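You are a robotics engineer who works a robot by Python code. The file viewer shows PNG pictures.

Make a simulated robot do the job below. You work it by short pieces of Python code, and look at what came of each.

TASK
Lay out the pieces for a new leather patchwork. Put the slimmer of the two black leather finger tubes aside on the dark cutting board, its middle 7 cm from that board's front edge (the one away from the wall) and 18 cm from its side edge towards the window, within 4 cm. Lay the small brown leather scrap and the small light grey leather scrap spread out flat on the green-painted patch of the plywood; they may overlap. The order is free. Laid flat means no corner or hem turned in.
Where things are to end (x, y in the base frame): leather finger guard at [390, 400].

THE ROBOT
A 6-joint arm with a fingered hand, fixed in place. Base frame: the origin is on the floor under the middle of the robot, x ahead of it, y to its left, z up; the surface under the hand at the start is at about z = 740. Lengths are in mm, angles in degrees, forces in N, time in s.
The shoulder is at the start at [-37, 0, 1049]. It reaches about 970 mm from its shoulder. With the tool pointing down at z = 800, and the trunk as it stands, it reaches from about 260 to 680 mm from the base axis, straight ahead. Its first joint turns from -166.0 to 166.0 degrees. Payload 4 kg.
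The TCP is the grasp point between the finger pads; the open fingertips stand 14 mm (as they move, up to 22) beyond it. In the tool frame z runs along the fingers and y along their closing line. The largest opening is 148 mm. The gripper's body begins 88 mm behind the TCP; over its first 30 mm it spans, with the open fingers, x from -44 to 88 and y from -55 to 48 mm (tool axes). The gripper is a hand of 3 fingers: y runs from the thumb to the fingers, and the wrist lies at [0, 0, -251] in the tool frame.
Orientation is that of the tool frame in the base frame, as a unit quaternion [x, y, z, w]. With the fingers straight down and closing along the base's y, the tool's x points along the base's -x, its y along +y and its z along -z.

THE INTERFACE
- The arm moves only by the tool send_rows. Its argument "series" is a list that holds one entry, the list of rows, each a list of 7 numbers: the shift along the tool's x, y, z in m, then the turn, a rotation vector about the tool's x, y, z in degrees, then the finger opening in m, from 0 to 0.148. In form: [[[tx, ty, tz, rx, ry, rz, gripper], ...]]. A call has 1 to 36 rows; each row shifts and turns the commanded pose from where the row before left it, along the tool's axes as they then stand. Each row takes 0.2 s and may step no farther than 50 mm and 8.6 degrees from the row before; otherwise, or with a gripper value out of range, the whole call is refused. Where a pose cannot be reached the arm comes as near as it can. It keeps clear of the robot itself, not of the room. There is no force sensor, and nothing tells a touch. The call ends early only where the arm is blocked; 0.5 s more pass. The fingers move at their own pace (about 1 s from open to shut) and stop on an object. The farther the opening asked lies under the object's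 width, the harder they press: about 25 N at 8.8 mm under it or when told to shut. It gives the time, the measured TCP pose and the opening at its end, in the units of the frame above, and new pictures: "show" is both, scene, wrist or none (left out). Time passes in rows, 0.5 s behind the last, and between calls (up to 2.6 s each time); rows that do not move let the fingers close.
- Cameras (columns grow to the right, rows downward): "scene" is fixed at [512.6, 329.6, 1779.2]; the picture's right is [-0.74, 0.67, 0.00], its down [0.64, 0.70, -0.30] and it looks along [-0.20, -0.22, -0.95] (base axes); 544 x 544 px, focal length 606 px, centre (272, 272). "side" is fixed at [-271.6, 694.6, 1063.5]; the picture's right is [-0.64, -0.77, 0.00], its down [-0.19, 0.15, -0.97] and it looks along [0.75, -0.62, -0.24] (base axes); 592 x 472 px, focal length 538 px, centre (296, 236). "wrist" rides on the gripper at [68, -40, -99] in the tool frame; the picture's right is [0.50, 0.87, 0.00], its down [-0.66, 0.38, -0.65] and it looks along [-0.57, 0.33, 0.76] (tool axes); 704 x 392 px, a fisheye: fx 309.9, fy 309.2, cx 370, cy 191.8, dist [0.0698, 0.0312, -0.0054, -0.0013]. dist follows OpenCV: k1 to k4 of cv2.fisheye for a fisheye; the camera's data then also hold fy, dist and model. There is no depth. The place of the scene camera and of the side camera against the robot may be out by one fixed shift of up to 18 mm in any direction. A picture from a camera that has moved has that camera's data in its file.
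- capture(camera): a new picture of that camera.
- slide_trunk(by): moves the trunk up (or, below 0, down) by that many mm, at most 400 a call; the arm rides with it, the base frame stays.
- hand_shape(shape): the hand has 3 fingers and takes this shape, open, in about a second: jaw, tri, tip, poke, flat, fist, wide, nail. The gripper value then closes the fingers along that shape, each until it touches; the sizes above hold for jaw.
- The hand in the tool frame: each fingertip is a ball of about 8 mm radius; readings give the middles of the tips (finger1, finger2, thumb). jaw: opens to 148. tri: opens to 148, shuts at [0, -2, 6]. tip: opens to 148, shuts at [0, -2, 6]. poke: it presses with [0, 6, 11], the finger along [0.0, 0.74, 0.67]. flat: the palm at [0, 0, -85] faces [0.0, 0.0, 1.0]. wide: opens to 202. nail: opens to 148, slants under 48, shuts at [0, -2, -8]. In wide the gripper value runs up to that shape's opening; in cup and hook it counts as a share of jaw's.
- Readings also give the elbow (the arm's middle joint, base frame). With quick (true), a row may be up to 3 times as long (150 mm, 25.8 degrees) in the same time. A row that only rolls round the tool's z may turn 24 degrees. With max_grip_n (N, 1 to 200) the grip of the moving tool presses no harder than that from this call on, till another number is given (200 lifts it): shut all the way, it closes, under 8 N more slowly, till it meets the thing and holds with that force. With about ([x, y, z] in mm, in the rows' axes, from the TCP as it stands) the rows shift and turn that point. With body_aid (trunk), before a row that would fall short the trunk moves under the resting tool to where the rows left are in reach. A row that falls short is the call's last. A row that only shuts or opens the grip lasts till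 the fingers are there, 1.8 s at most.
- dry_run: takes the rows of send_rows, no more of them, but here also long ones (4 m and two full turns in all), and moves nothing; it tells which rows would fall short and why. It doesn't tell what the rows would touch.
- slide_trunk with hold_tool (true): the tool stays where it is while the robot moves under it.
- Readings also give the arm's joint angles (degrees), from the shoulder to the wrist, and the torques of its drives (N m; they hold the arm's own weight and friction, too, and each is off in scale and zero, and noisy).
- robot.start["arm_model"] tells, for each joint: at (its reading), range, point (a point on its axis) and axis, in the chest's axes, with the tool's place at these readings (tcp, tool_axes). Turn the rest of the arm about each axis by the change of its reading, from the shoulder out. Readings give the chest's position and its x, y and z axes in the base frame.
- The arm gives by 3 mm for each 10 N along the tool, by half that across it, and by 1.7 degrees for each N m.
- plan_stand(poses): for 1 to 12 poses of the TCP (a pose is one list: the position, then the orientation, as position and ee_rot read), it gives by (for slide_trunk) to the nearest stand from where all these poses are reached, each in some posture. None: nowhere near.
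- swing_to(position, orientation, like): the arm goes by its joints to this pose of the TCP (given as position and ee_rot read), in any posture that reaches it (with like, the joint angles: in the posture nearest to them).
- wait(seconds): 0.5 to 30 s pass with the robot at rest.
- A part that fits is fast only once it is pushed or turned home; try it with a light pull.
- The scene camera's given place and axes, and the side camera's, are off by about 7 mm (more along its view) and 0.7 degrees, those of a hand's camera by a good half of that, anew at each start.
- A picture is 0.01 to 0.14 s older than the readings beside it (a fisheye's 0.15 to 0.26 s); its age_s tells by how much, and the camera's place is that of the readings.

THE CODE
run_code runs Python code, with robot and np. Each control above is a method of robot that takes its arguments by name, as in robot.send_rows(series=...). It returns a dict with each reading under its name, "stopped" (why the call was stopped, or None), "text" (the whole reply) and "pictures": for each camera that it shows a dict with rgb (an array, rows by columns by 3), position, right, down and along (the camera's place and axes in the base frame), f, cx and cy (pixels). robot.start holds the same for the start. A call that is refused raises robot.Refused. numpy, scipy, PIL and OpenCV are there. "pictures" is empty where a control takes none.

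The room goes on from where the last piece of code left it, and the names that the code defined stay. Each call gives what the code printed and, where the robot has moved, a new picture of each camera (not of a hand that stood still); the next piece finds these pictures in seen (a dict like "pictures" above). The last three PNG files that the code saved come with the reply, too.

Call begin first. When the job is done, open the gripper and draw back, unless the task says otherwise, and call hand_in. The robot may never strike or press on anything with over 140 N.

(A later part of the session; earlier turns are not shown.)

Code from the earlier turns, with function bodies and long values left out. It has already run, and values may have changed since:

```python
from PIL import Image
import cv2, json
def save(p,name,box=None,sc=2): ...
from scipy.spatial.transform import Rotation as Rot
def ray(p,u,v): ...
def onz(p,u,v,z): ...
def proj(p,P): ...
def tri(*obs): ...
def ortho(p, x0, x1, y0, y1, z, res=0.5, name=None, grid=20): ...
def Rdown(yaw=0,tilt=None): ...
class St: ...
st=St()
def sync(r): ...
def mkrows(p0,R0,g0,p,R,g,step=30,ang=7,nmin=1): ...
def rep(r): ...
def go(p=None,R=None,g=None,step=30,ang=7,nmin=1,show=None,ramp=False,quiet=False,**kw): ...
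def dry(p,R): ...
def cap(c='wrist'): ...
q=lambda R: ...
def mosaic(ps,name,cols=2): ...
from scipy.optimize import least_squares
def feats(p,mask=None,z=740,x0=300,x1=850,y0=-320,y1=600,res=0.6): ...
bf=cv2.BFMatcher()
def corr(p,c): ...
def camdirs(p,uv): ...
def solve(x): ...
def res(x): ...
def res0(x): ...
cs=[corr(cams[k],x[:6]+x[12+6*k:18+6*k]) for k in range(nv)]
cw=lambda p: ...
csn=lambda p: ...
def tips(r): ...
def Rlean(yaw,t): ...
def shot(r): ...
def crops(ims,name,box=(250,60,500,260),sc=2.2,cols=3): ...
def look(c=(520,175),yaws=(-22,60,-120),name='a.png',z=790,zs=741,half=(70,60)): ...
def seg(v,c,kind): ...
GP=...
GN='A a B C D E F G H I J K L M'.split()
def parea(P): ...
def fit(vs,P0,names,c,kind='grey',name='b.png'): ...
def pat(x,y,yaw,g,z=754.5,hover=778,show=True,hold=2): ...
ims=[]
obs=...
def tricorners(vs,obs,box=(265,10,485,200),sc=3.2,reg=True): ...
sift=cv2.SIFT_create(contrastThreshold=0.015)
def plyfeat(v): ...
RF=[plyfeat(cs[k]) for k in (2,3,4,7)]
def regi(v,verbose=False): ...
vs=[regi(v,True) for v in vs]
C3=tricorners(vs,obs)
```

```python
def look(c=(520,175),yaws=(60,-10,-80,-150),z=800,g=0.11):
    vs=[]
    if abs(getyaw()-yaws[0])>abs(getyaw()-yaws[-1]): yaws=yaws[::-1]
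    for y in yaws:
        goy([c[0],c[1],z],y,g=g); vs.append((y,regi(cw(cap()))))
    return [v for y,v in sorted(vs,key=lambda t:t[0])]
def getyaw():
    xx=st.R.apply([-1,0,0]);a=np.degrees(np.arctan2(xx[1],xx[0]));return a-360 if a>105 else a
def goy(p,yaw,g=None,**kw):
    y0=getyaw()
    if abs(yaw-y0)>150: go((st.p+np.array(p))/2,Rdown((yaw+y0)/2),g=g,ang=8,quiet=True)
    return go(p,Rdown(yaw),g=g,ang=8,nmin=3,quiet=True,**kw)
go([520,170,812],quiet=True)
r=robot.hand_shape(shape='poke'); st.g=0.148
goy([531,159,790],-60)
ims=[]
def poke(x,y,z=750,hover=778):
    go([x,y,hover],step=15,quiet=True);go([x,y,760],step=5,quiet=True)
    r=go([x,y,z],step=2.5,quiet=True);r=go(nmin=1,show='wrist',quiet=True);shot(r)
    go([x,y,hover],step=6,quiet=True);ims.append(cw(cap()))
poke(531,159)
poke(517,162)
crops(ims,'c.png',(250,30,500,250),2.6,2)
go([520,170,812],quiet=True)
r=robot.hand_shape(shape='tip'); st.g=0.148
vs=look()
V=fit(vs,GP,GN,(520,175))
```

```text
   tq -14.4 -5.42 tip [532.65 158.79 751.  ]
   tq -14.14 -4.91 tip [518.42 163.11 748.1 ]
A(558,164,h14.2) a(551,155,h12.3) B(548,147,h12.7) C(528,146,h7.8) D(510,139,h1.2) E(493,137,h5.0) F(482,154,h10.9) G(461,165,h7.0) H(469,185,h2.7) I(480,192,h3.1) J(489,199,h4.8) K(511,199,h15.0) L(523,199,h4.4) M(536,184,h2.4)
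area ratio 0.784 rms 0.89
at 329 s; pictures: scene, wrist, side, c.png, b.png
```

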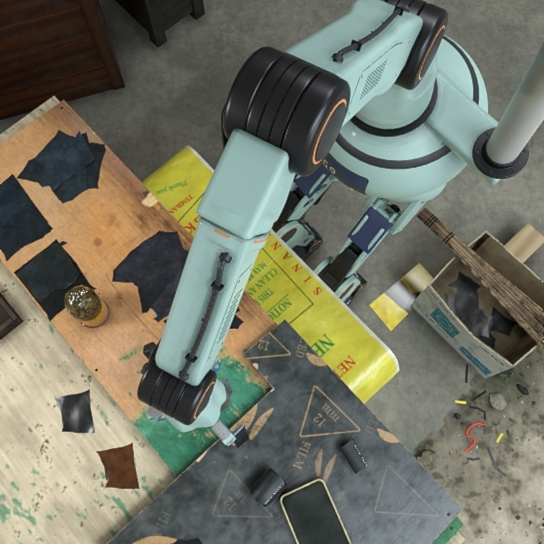

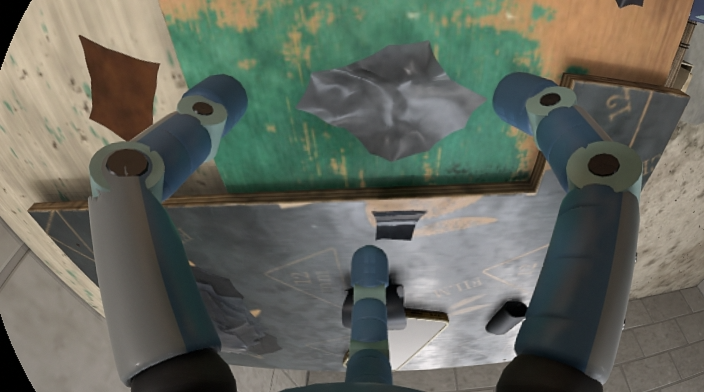

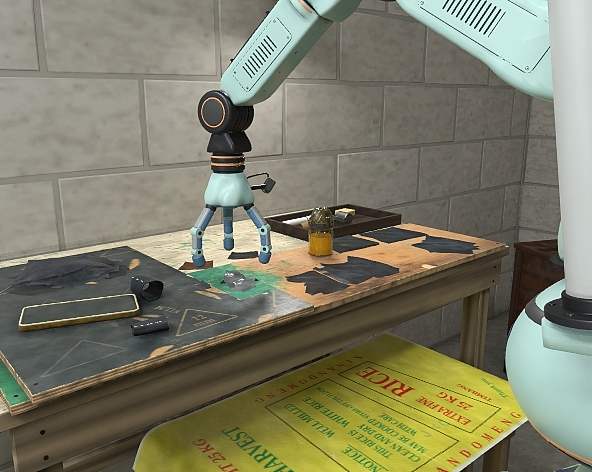

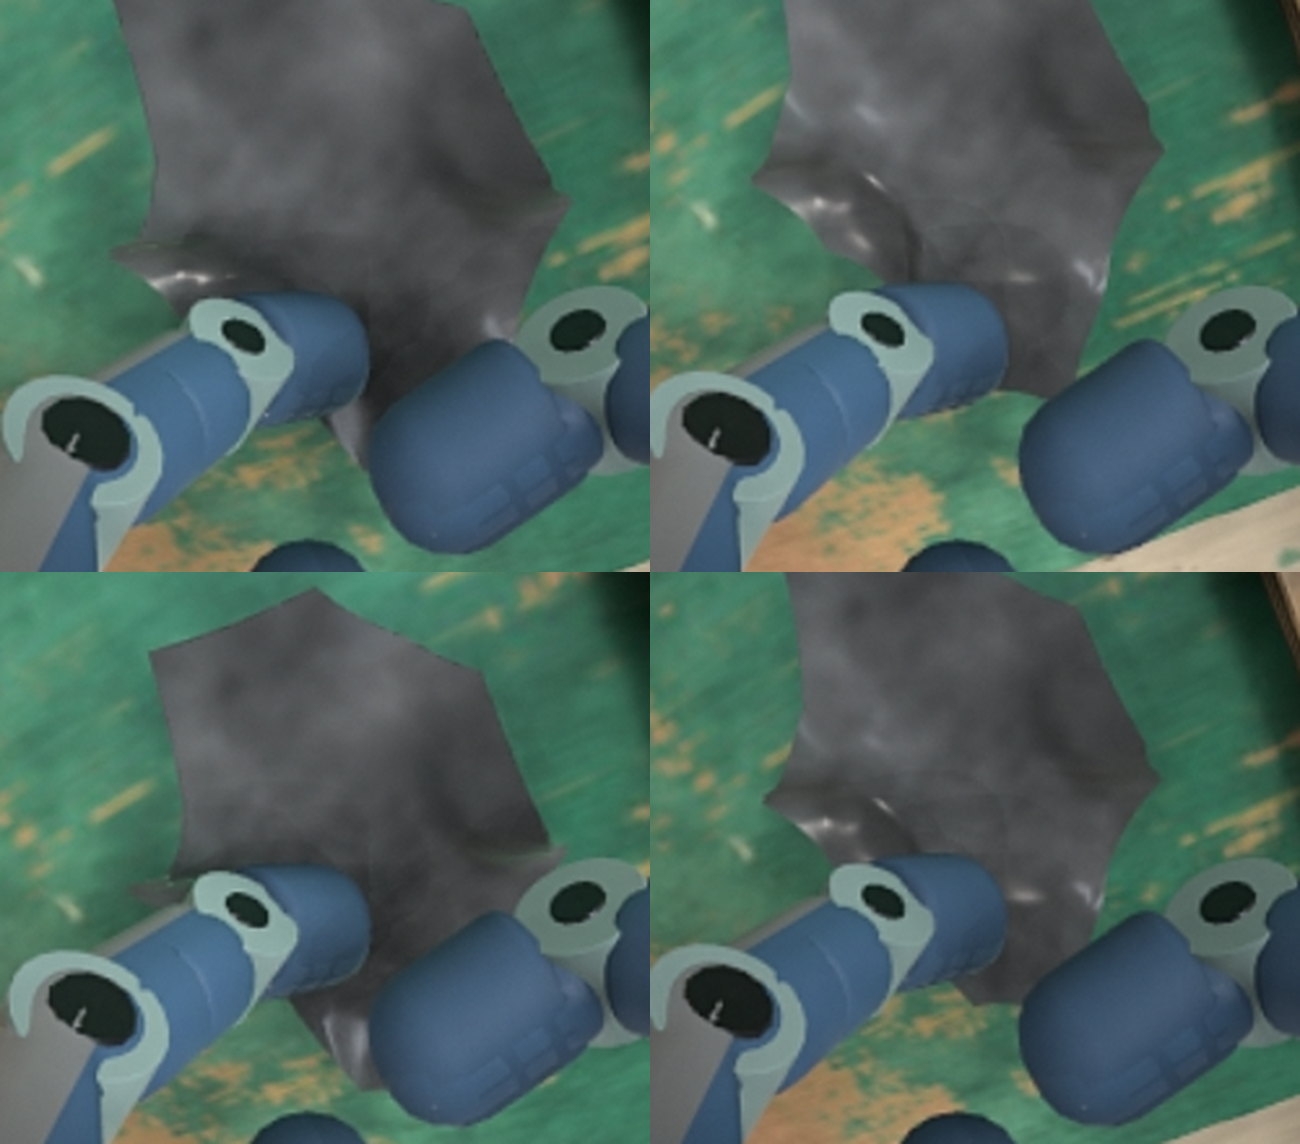

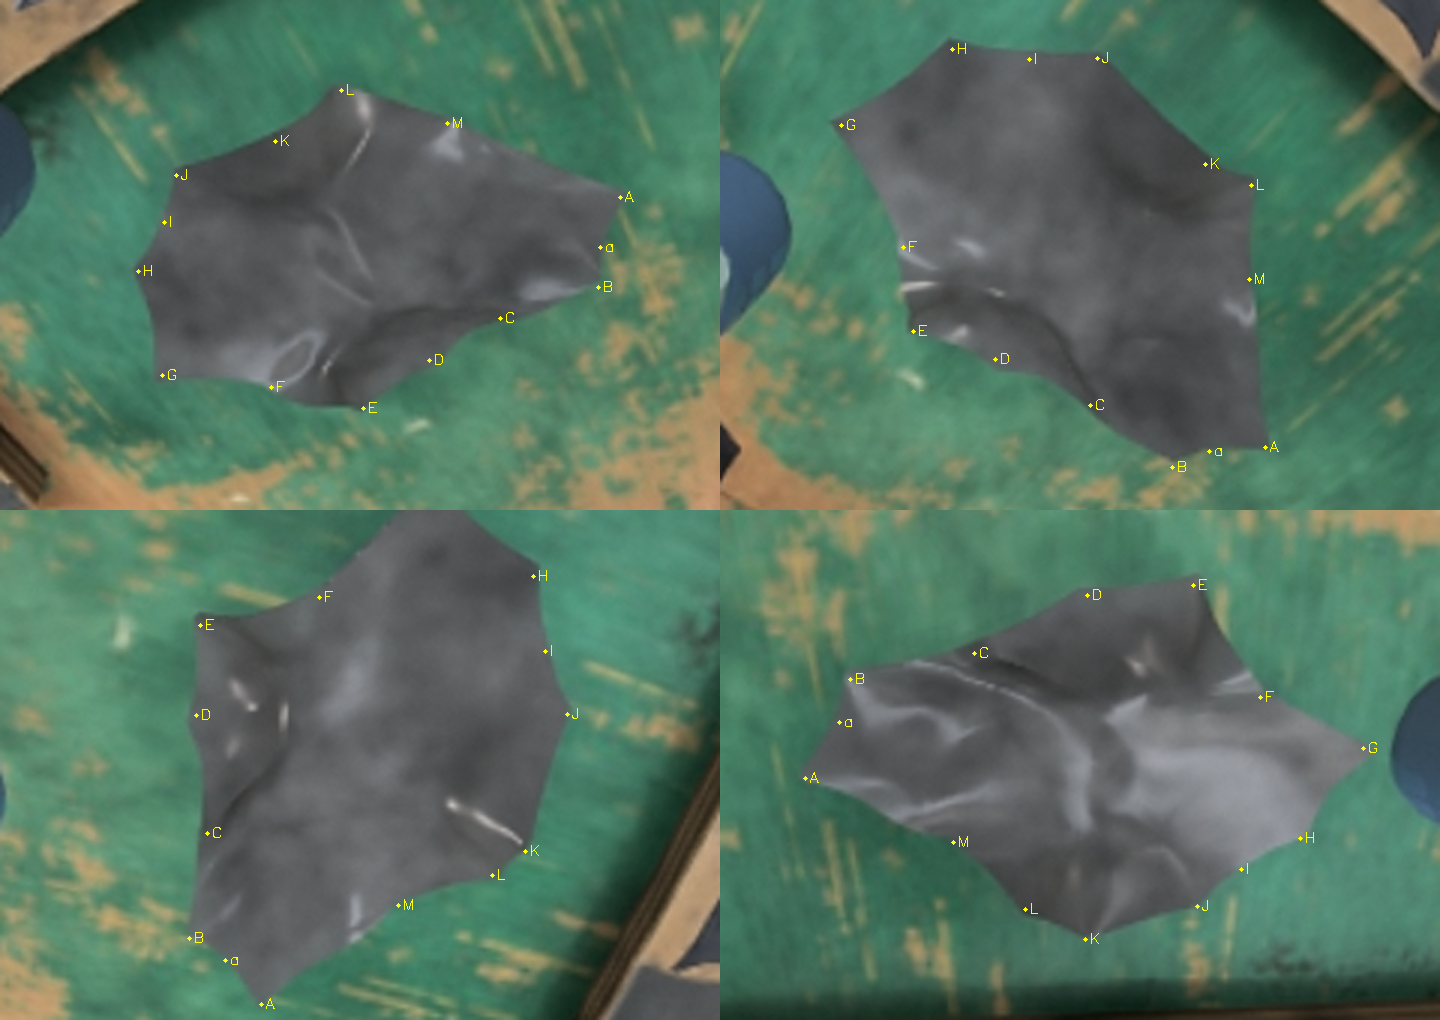

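```python
def Rt2(az,t,yaw_rel=-30):
    # tool leans so the fingers point outward along azimuth az; thumb+finger1 are the low pair
    d=np.array([np.cos(np.radians(az)),np.sin(np.radians(az)),0])
    return Rot.from_rotvec(np.cross([0,0,-1],d)*np.radians(t))*Rdown(az+yaw_rel)
def tipsT(g,z=5.5):
    r=g*500+8; return np.array([[.866*r,.5*r,z],[-.866*r,.5*r,z],[0,-r,z]])
goy([600,150,815],-30,g=0.11)
R=Rt2(-20,22); print(R.apply([0,0,1]),R.apply(tipsT(0.034)))
print(dry([712,133,740],R))
go([690,145,800],R,nmin=4)
vb=cw(cap()); ortho(vb,625,745,90,220,729.5,0.15,'a.png',10);
```

```text
[ 0.35 -0.13 -0.93] [[ -1.55  23.6   -9.78]
 [ 23.72  -8.63   4.27]
 [-16.36 -17.09  -9.78]]
every row is in reach
fingertips at the last pose, as now bent (base frame): [[705.0, 193.0, 722.0], [770.0, 112.0, 758.0], [669.0, 91.0, 722.0]]
t 332.9 pos [689.4, 145.9, 799.8] err [-0.6  0.9 -0.2] rerr [-0.04 -0.48 -0.02] gap 109.0 stop None
at 333 s; pictures: scene, wrist, side, a.png
```

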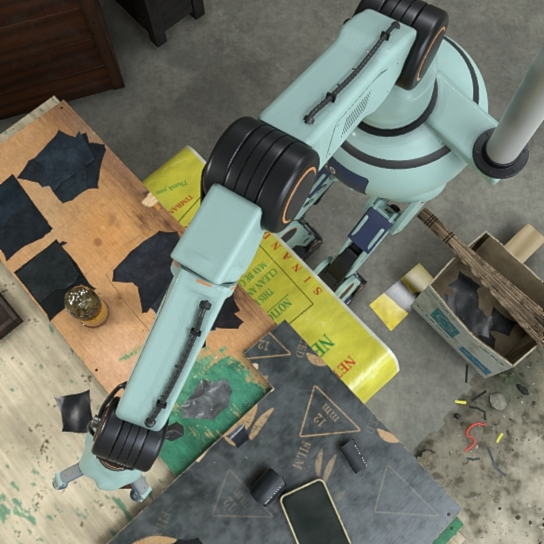

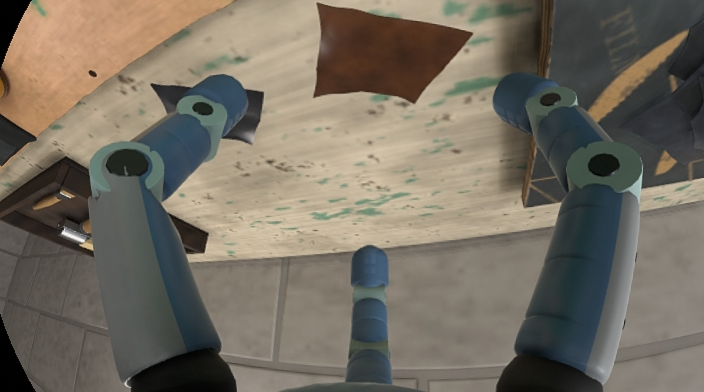

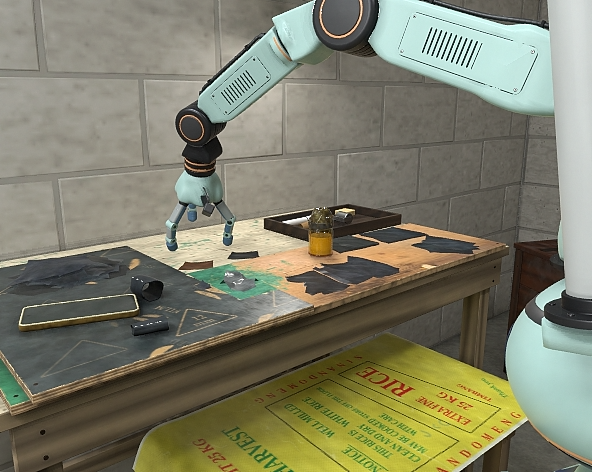

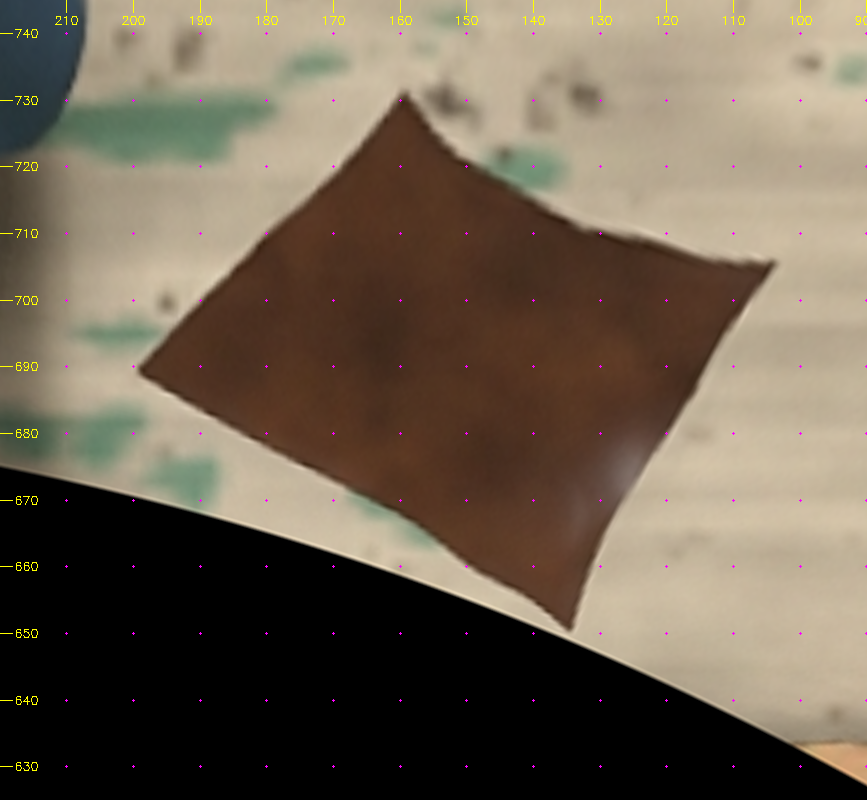

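```python
RB=Rt2(-24,22)
def pairpose(mid,z,g,R,tz=5.5):
    t=R.apply(tipsT(g,tz)); m=(t[0]+t[2])/2
    return np.array([mid[0],mid[1],z])-m
MID=np.array([703,143.])
go(pairpose(MID,770,0.032,RB),RB,g=0.032,nmin=4)
r=go(pairpose(MID,747,0.032,RB),step=6,nmin=3); print(tips(r),r['joint torques'])
v=cw(cap()); im=ortho(v,635,755,90,220,729.5,0.15,None,10)
for t in tips(r): cv2.circle(im,(int((220-t[1])/.15),int((755-t[0])/.15)),int(8/.15),(255,255,255),1)
Image.fromarray(im).save('a.png')
```

```text
t 334.1 pos [710.4, 140.1, 778.9] err [-0.88  0.79 -0.69] rerr [-0.21  0.04 -0.11] gap 46.7 stop None
t 335.2 pos [710.9, 138.6, 757.2] err [-0.38 -0.71  0.61] rerr [-0.16 -0.11 -0.09] gap 30.6 stop None
[[709.62 160.6  748.38]
 [732.53 128.61 761.61]
 [694.2  122.88 747.16]] [-3.64, -24.7, 0.1, -8.26, -0.4, -0.36, -0.3]
at 335 s; pictures: scene, wrist, side, a.png
```

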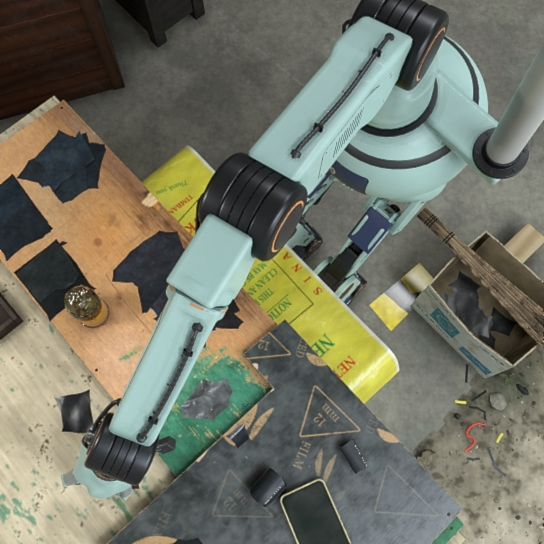

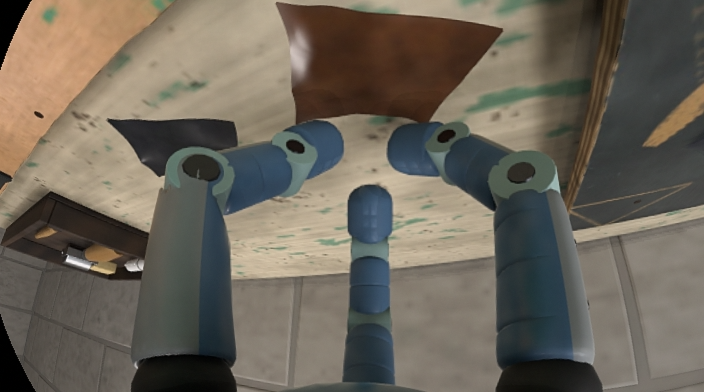

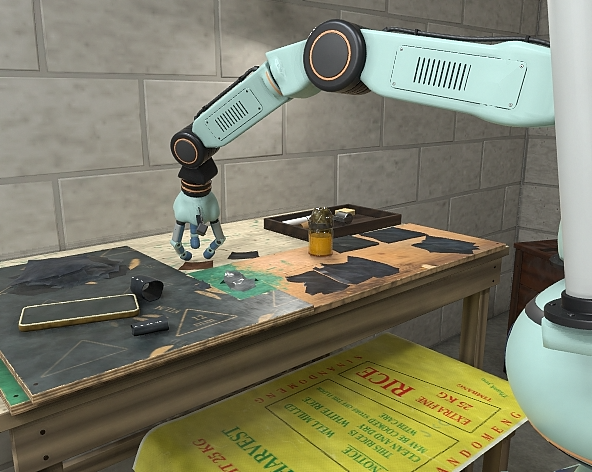

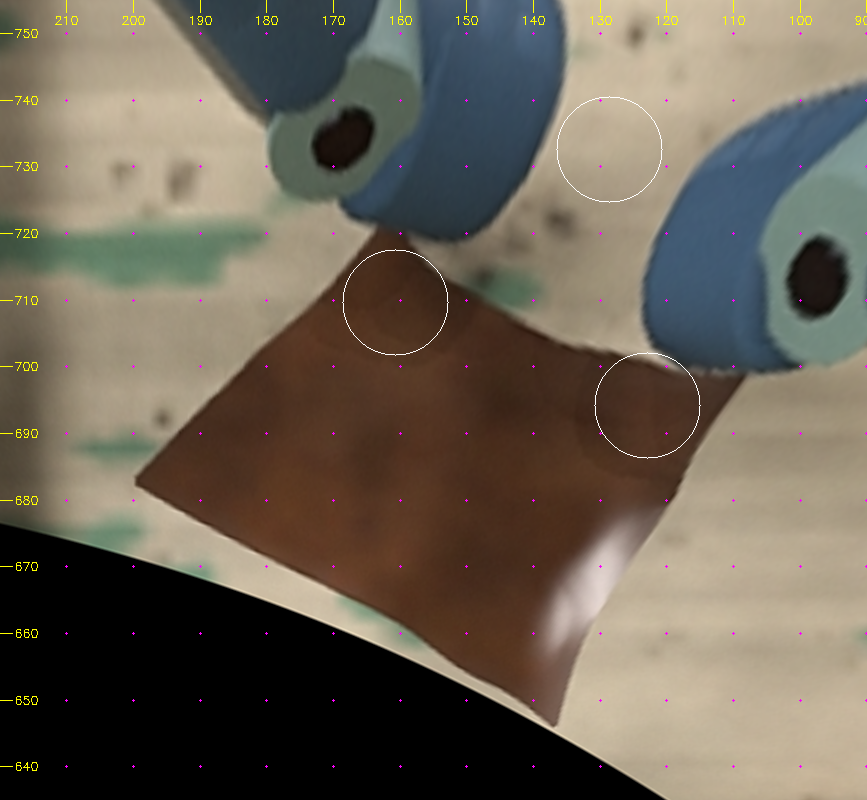

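```python
MID=np.array([699.5,145.5])
ims=[]
def shot2(r): ims.append(cw(cap())); print('   tq',r['joint torques'][1],r['joint torques'][3],'tips',np.round(tips(r),1).tolist())
for z in (743,739,737,735.5):
    shot2(go(pairpose(MID,z,0.032,RB),step=3,nmin=2))
crops(ims,'a.png',(250,0,530,220),2.5,2)
```

```text
t 335.9 pos [708.9, 141.1, 751.6] err [ 1.12 -0.71 -0.99] rerr [-0.21  0.04 -0.11] gap 31.3 stop None
   tq -24.87 -8.23 tips [[709.1, 163.4, 742.0], [730.5, 131.1, 756.0], [692.2, 125.4, 741.6]]
t 336.6 pos [707.5, 141.3, 748.7] err [-0.28 -0.51  0.11] rerr [-0.16 -0.11 -0.09] gap 31.7 stop None
   tq -24.01 -7.91 tips [[707.7, 163.6, 739.1], [729.1, 131.3, 753.1], [690.8, 125.6, 738.7]]
t 337.4 pos [707.3, 142.5, 746.5] err [-0.48  0.69 -0.09] rerr [-0.21  0.04 -0.11] gap 32.7 stop None
   tq -21.76 -6.91 tips [[707.5, 164.8, 736.9], [728.9, 132.5, 750.9], [690.6, 126.8, 736.5]]
t 337.9 pos [707.3, 142.5, 746.3] err [-0.48  0.69  1.21] rerr [-0.21  0.04 -0.11] gap 33.0 stop None
   tq -19.68 -6.67 tips [[707.5, 164.8, 736.7], [728.9, 132.5, 750.7], [689.7, 127.2, 737.1]]
at 338 s; pictures: scene, wrist, side, a.png
```

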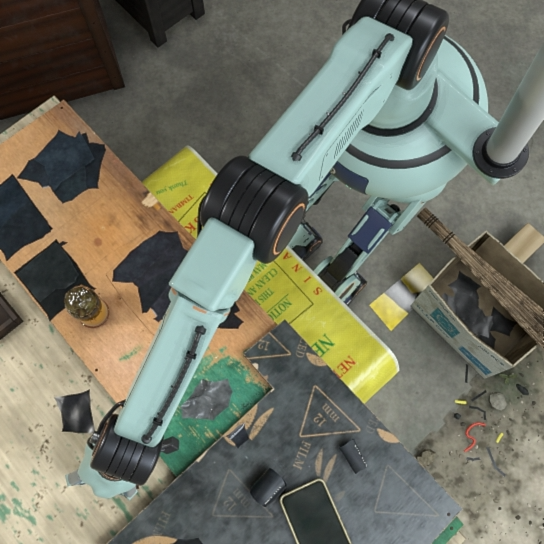

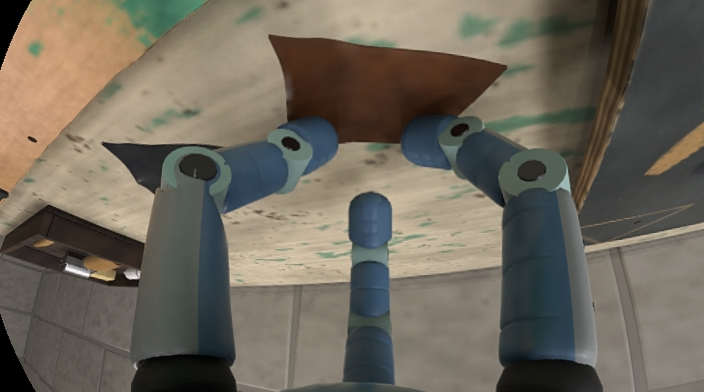

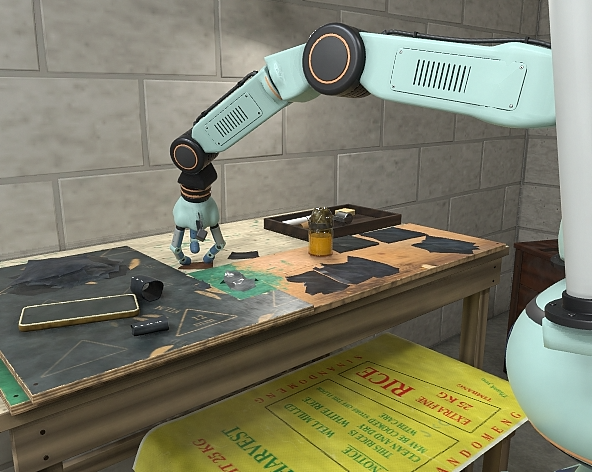

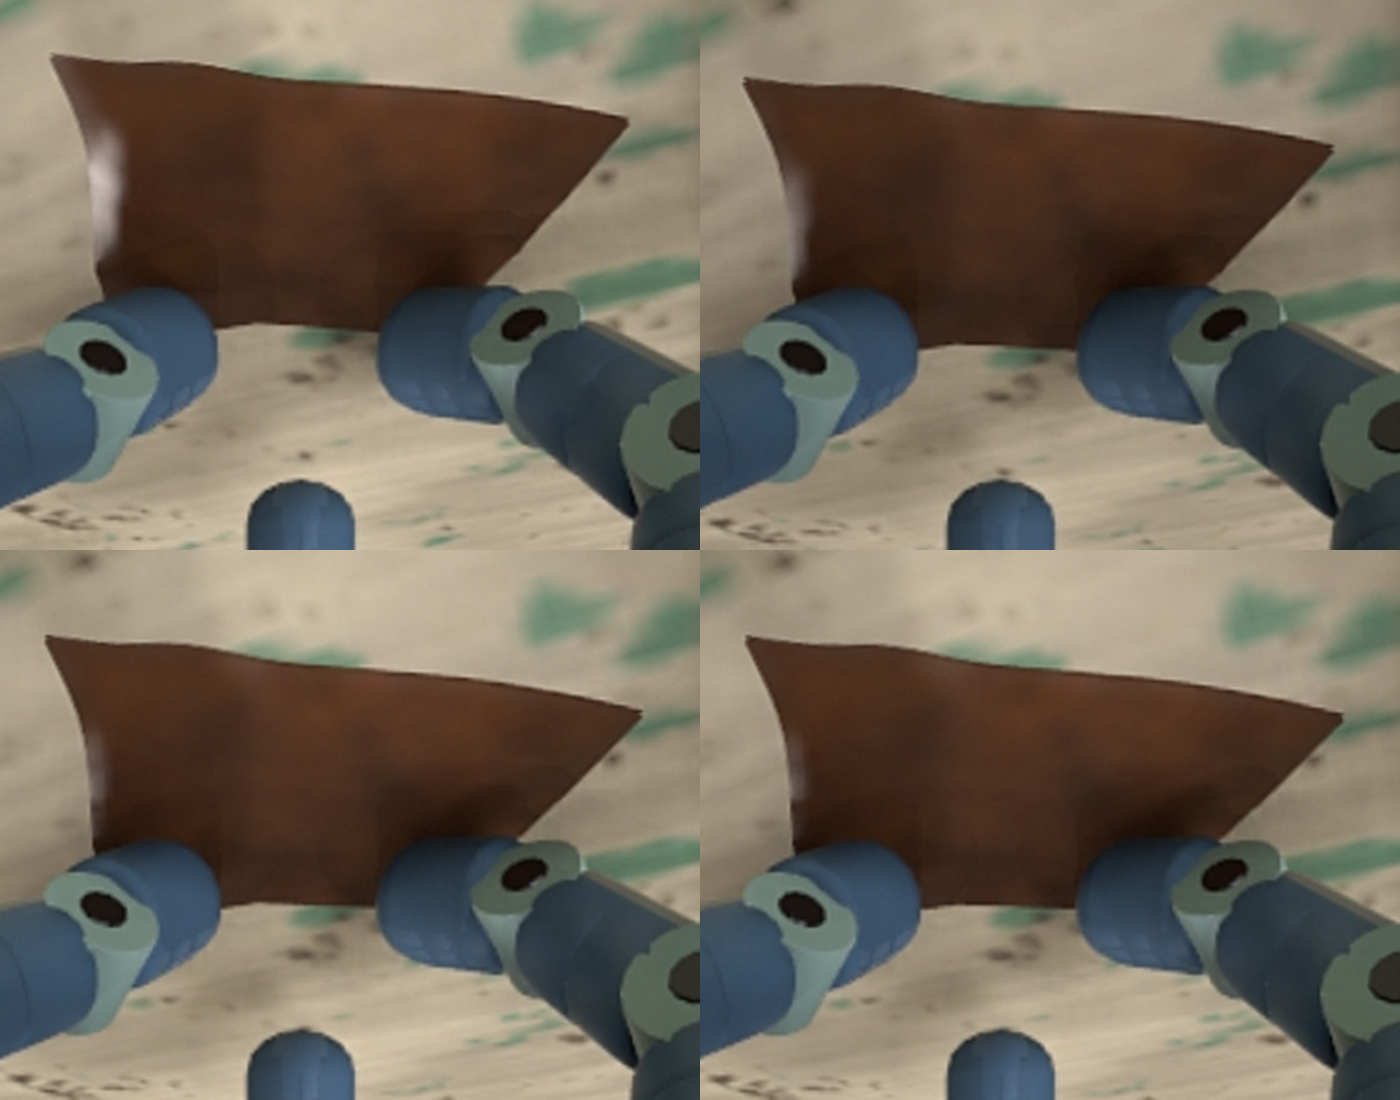

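```python
ims=[]
shot2(go(pairpose(MID,736.5,0.032,RB),nmin=1))
shot2(go(pairpose(MID,736.5,0.025,RB,5),g=0.025,nmin=1,max_grip_n=10))
shot2(go(pairpose(MID,736.5,0.019,RB,4.5),g=0.019,nmin=1))
crops(ims,'a.png',(250,0,530,220),2.5,2)
```

```text
t 338.4 pos [707.2, 142.5, 746.5] err [-0.58  0.69  0.41] rerr [-0.21  0.04 -0.11] gap 32.8 stop None
   tq -21.47 -6.5 tips [[707.4, 164.8, 736.9], [728.8, 132.5, 750.9], [690.4, 128.1, 736.8]]
t 339.1 pos [706.7, 141.9, 745.4] err [ 0.23 -0.5   0.42] rerr [-0.11  0.01 -0.04] gap 27.4 stop None
   tq -24.28 -8.33 tips [[705.6, 151.7, 743.2], [715.3, 138.1, 749.4], [696.9, 133.5, 741.0]]
t 339.8 pos [705.7, 142.8, 745.3] err [ 0.33 -0.09  1.35] rerr [-0.11  0.01 -0.04] gap 19.8 stop None
   tq -21.78 -7.52 tips [[706.0, 157.1, 738.0], [720.6, 135.8, 746.1], [695.4, 133.4, 738.5]]
at 340 s; pictures: scene, wrist, side, a.png
```

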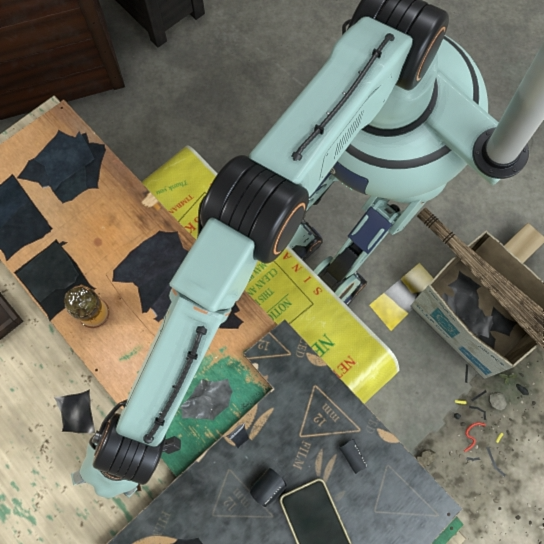

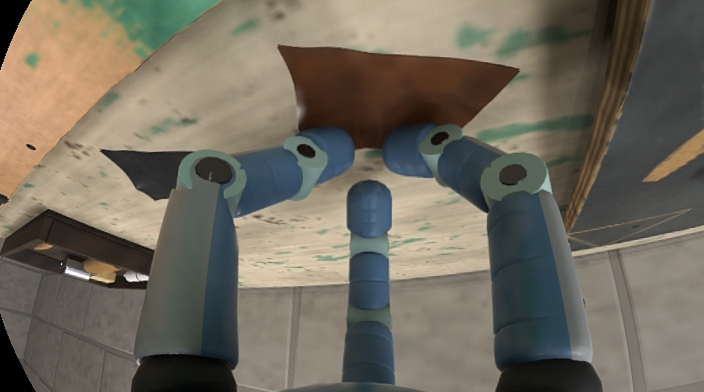

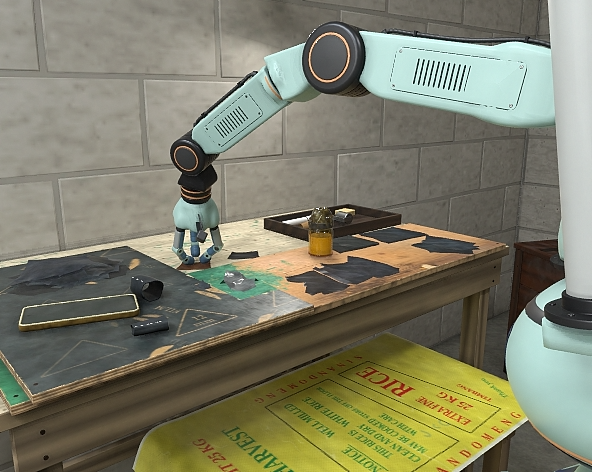

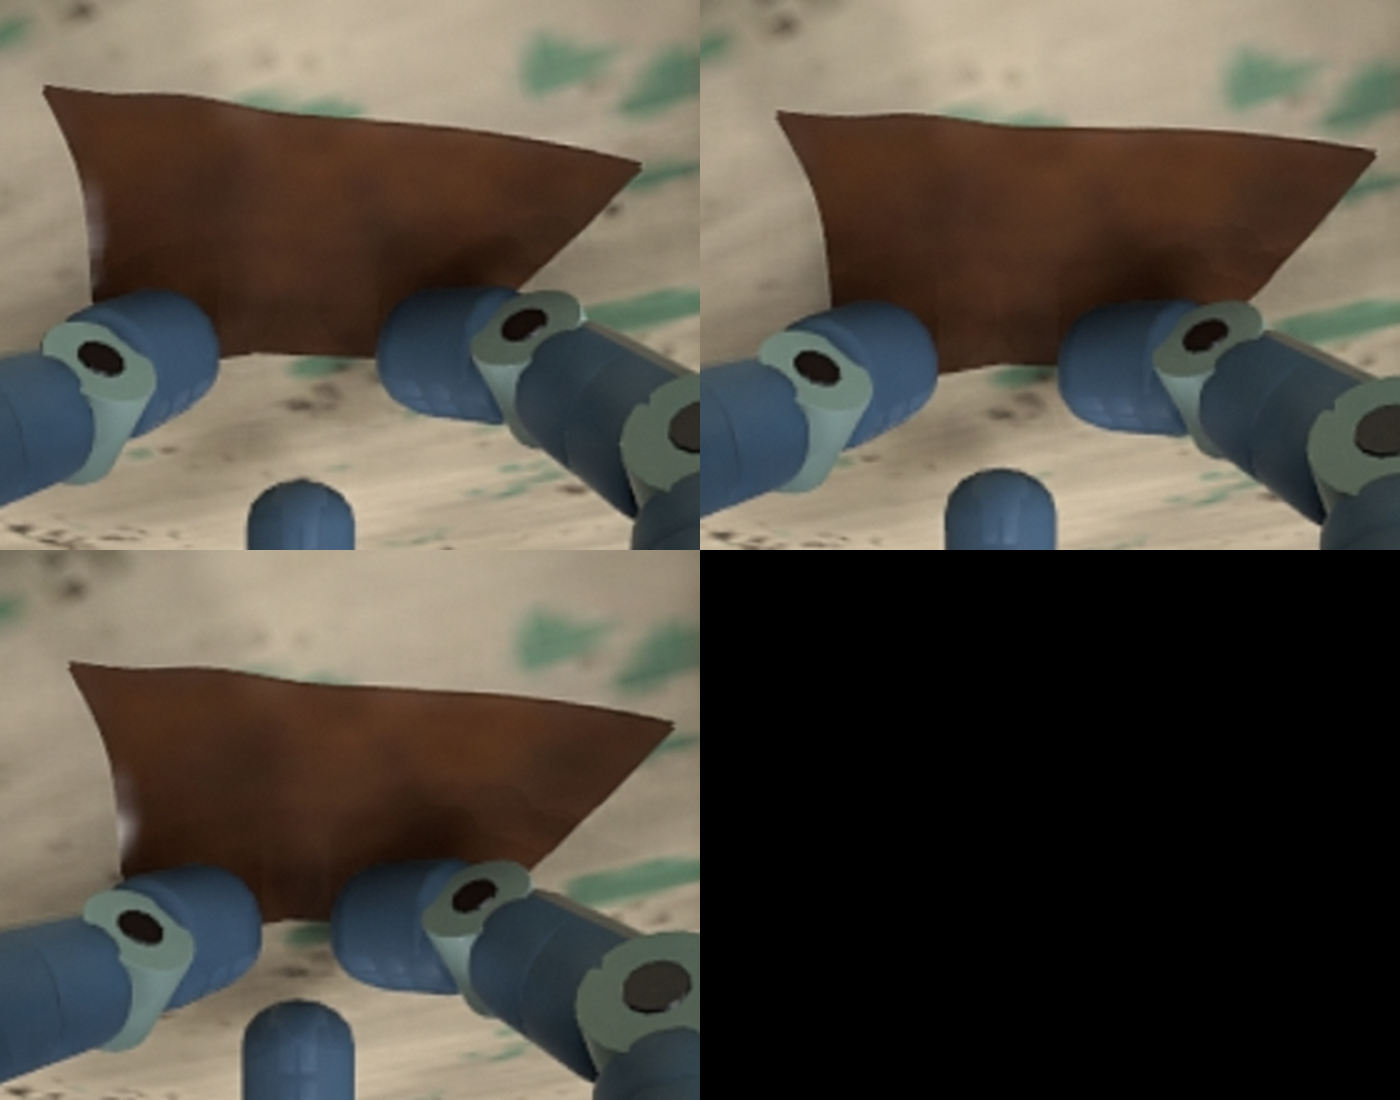

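```python
ims=[]
go(pairpose(MID,750,0.019,RB),step=6,quiet=True)
go(pairpose(MID,750,0.034,RB),g=0.034,nmin=5,quiet=True,max_grip_n=7)
MID=np.array([700.5,146.5])
shot2(go(pairpose(MID,745,0.034,RB),nmin=3))
shot2(go(pairpose(MID,734.5,0.034,RB),step=3,nmin=2))
shot2(go(pairpose(MID,734,0.016,RB,4.5),g=0.016,nmin=6,ramp=True))
shot2(go(nmin=3))
crops(ims,'a.png',(250,0,530,220),2.5,2)
```

```text
t 343.2 pos [708.6, 143.4, 755.5] err [-0.61  0.78  0.72] rerr [-0.06  0.11 -0.04] gap 32.5 stop None
   tq -24.11 -8.5 tips [[709.7, 167.7, 745.5], [731.2, 132.1, 759.5], [691.3, 127.0, 745.1]]
t 344.5 pos [709.5, 142.7, 748.2] err [0.29 0.08 3.92] rerr [-0.16 -0.11 -0.09] gap 34.2 stop None
   tq -19.18 -5.68 tips [[710.7, 165.9, 738.0], [732.1, 131.3, 752.3], [692.7, 126.9, 738.8]]
t 346.7 pos [704.7, 144.0, 742.9] err [-1.04 -0.17  1.73] rerr [-0.09 -0.01 -0.19] gap 17.7 stop None
   tq -21.98 -6.84 tips [[706.4, 153.6, 740.3], [712.1, 140.3, 744.1], [696.3, 136.1, 738.0]]
t 347.8 pos [705.4, 143.3, 743.8] err [-0.34 -0.87  2.63] rerr [-0.04 -0.16 -0.17] gap 14.6 stop None
   tq -20.55 -6.31 tips [[706.7, 152.9, 738.5], [717.5, 138.1, 742.5], [697.8, 135.8, 738.0]]
at 348 s; pictures: scene, wrist, side, a.png
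```

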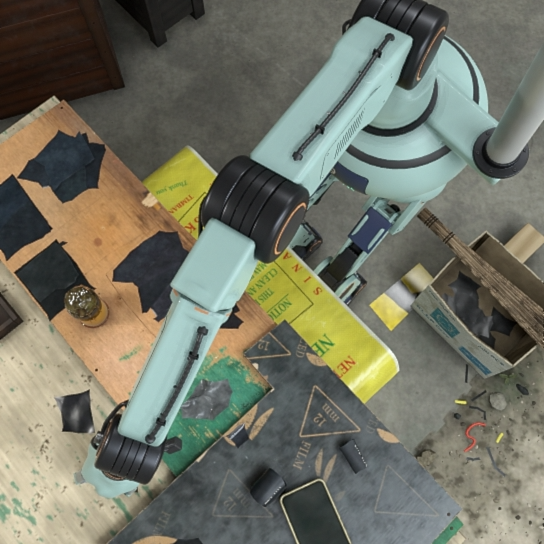

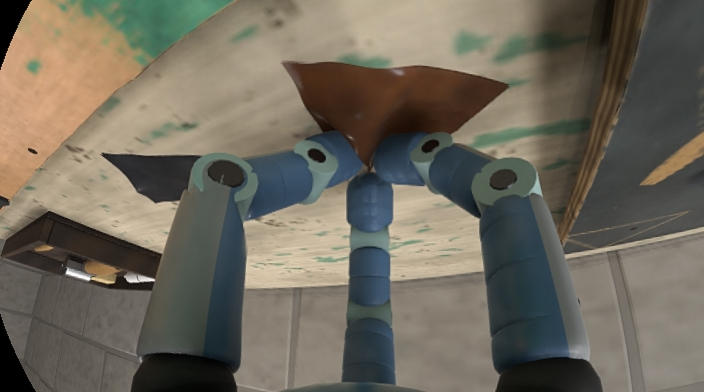

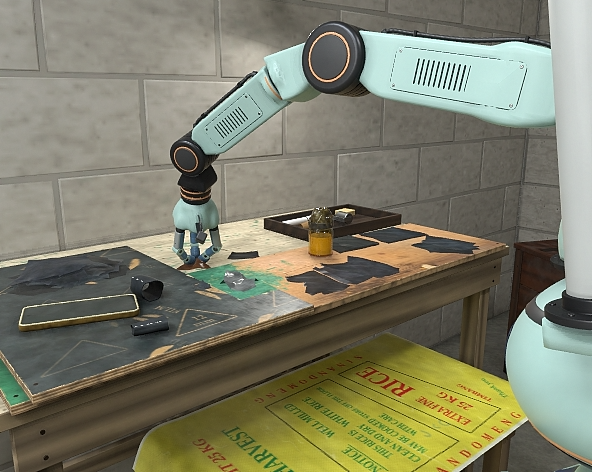

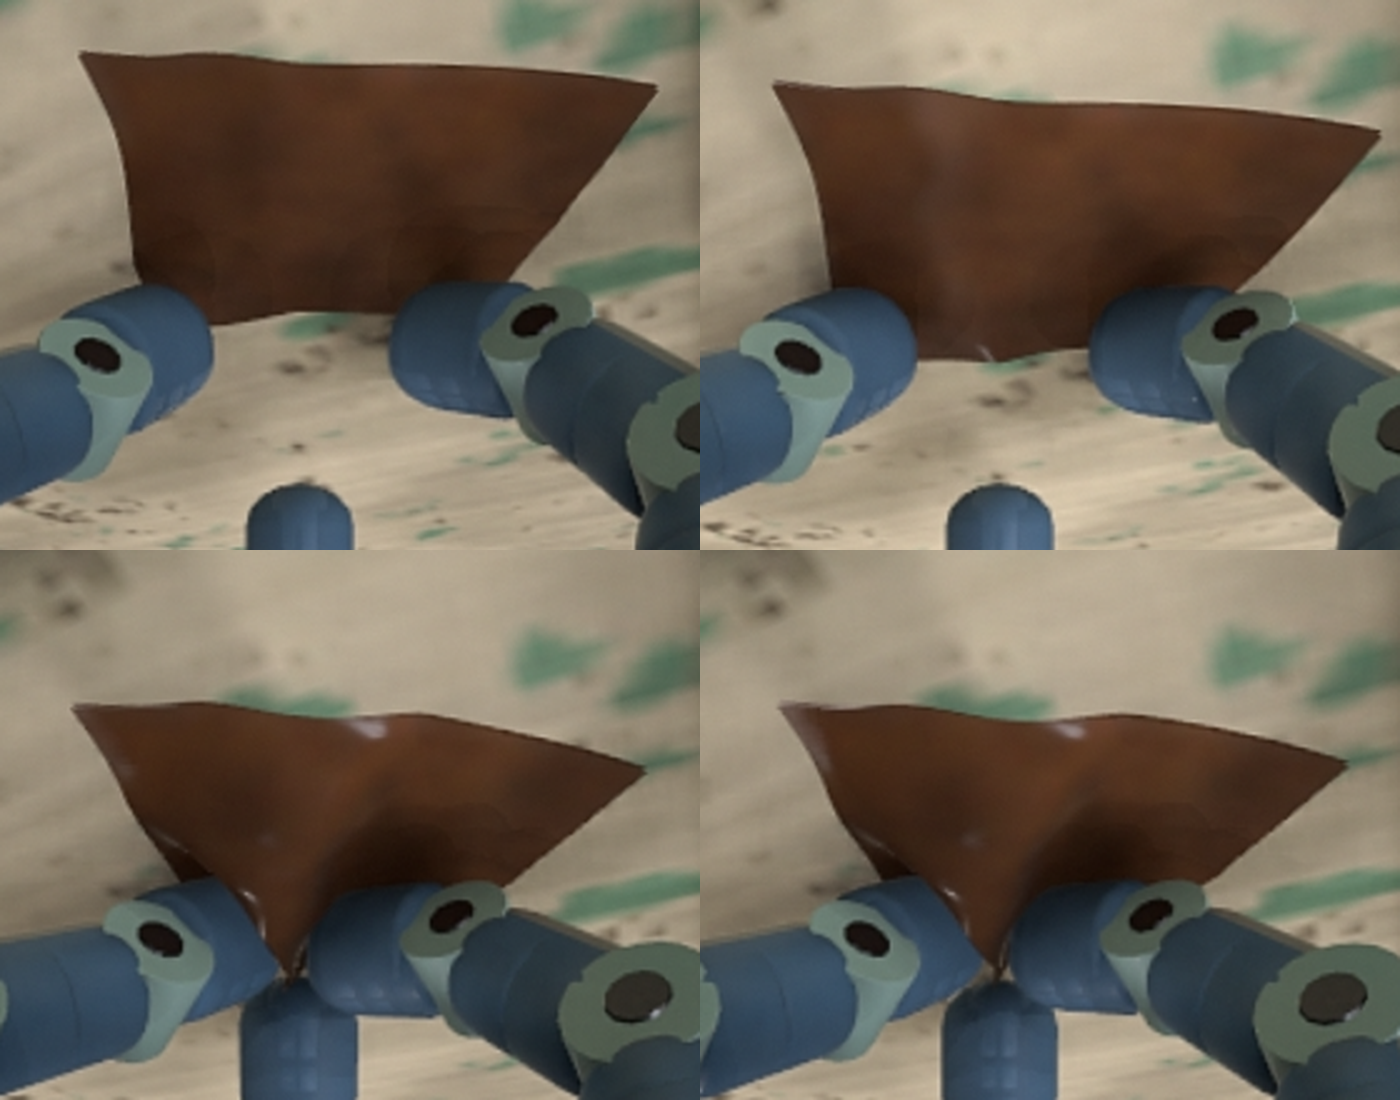

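```python
ims=[]
p0=st.p.copy()
shot2(go(p0+[0,0,2],g=0.008,max_grip_n=4,nmin=1))
shot2(go(p0+[0,0,14],step=3))
shot2(go(p0+[0,0,40],step=6))
crops(ims,'a.png',(250,0,530,220),2.5,2)
save(cap('side'),'b.png',(150,190,290,300),6)
```

```text
t 348.5 pos [705.1, 143.4, 744.2] err [-0.64 -0.77  1.03] rerr [-0.09 -0.01 -0.19] gap 11.9 stop None
   tq -21.48 -7.29 tips [[707.7, 152.8, 739.0], [713.4, 139.8, 744.5], [698.2, 136.6, 738.6]]
t 349.8 pos [706.7, 144.0, 754.3] err [ 0.96 -0.17 -0.87] rerr [-0.09 -0.01 -0.19] gap 8.8 stop None
   tq -24.47 -8.36 tips [[708.5, 152.8, 748.5], [714.5, 140.0, 754.2], [699.8, 137.3, 747.3]]
t 351.3 pos [704.6, 144.6, 781.7] err [-1.14  0.43  0.53] rerr [-0.09 -0.01 -0.19] gap 8.1 stop None
   tq -24.31 -8.16 tips [[705.4, 153.9, 774.7], [712.5, 140.5, 780.0], [697.1, 136.4, 775.6]]
at 351 s; pictures: scene, wrist, side, a.png, b.png
```

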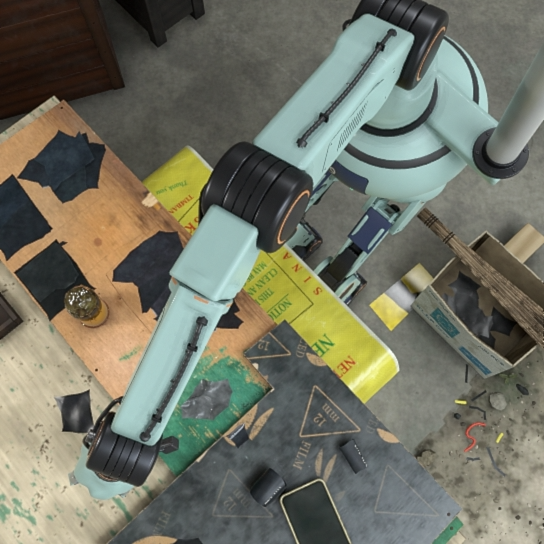

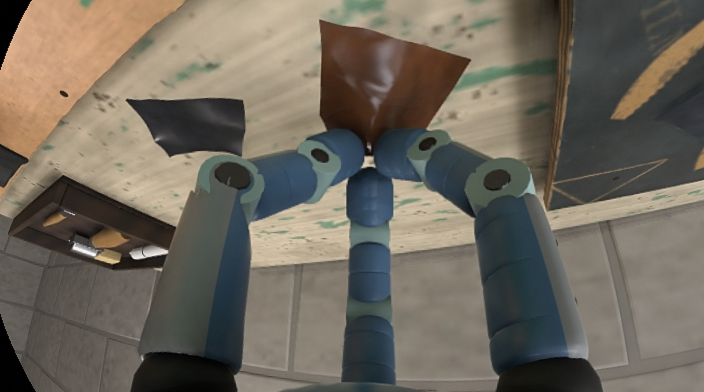

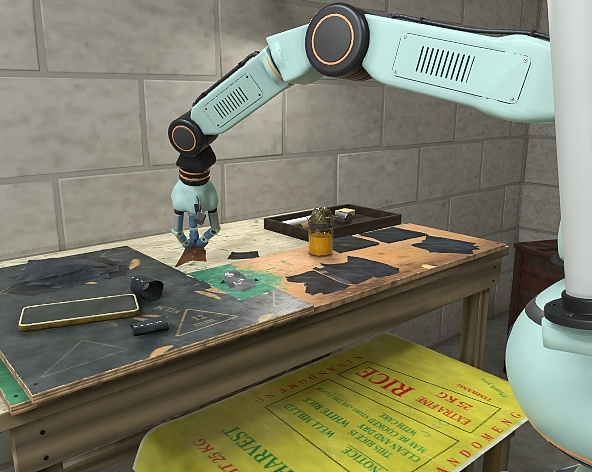

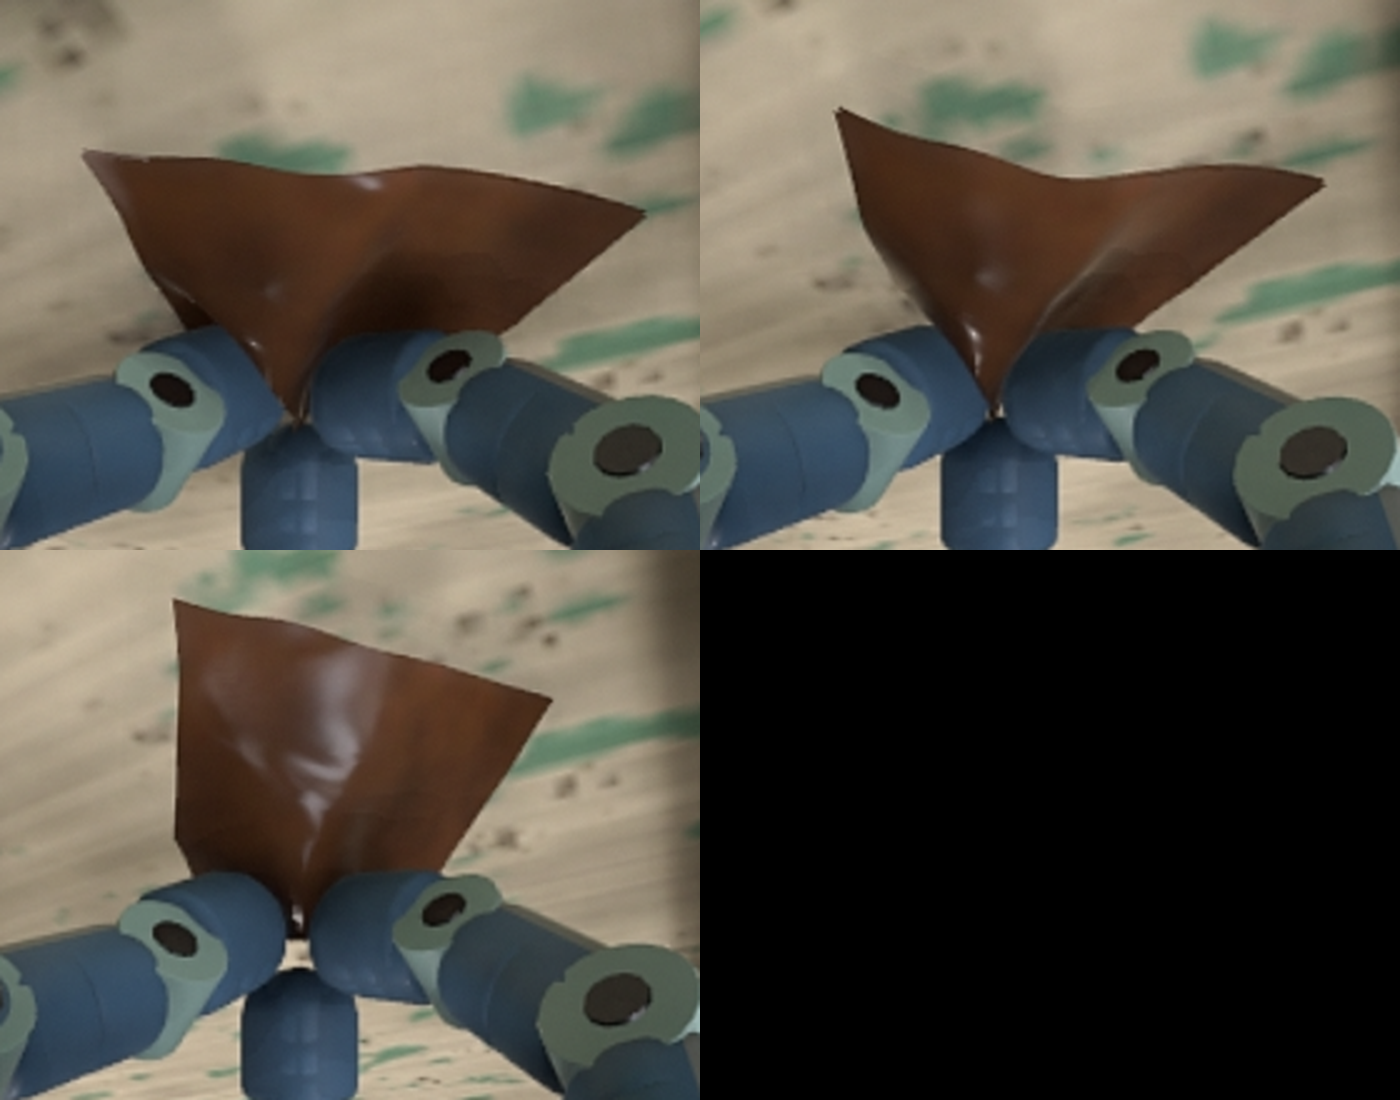

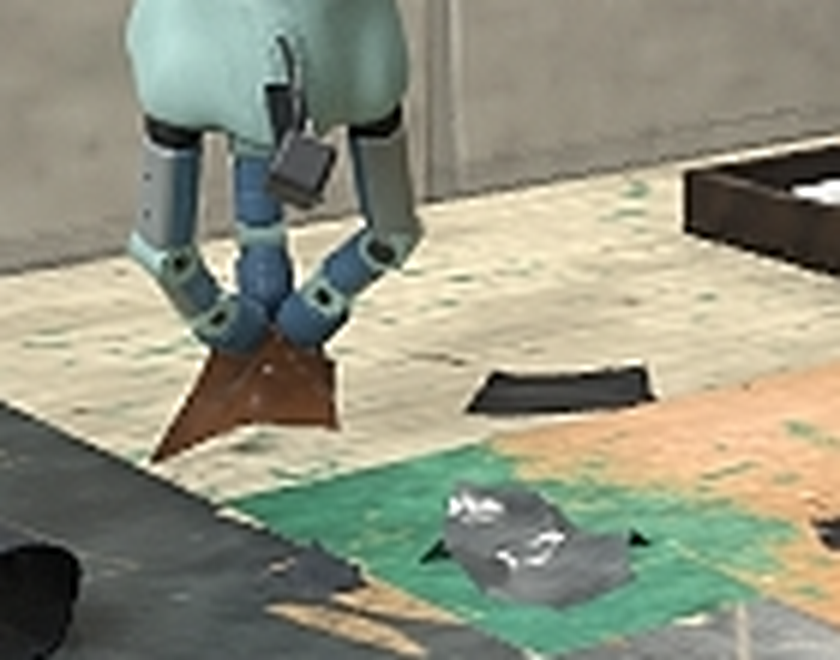

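```python
ims=[]
go(p0+[0,0,75],step=8,quiet=True)
off=p0-np.array([700.5,146.5,734])   # TCP minus pinch point
shot2(go(np.array([580,68,809])+off,step=12))
shot2(go(np.array([580,68,785])+off,step=6))
shot2(go(np.array([588,64,770])+off,step=4))
crops(ims,'a.png',(250,0,530,220),2.5,2)
save(cap('side'),'b.png',(190,190,330,300),6)
```

```text
t 355.4 pos [585.4, 66.2, 816.6] err [0.16 0.53 0.43] rerr [-0.12 -0.26 -0.07] gap 8.1 stop None
   tq -18.79 -7.52 tips [[586.2, 75.5, 809.6], [593.3, 62.2, 814.9], [578.0, 58.0, 810.4]]
t 356.7 pos [587.0, 64.6, 792.3] err [ 1.76 -1.07  0.13] rerr [-0.09 -0.01 -0.19] gap 8.1 stop None
   tq -19.98 -6.74 tips [[587.8, 73.9, 785.3], [594.9, 60.5, 790.6], [579.5, 56.4, 786.2]]
t 358.1 pos [593.8, 62.4, 776.9] err [ 0.56  0.73 -0.27] rerr [-0.09 -0.01 -0.19] gap 7.2 stop None
   tq -19.61 -7.19 tips [[595.5, 73.1, 769.0], [605.5, 57.0, 776.1], [585.1, 54.3, 768.1]]
at 358 s; pictures: scene, wrist, side, a.png, b.png
```

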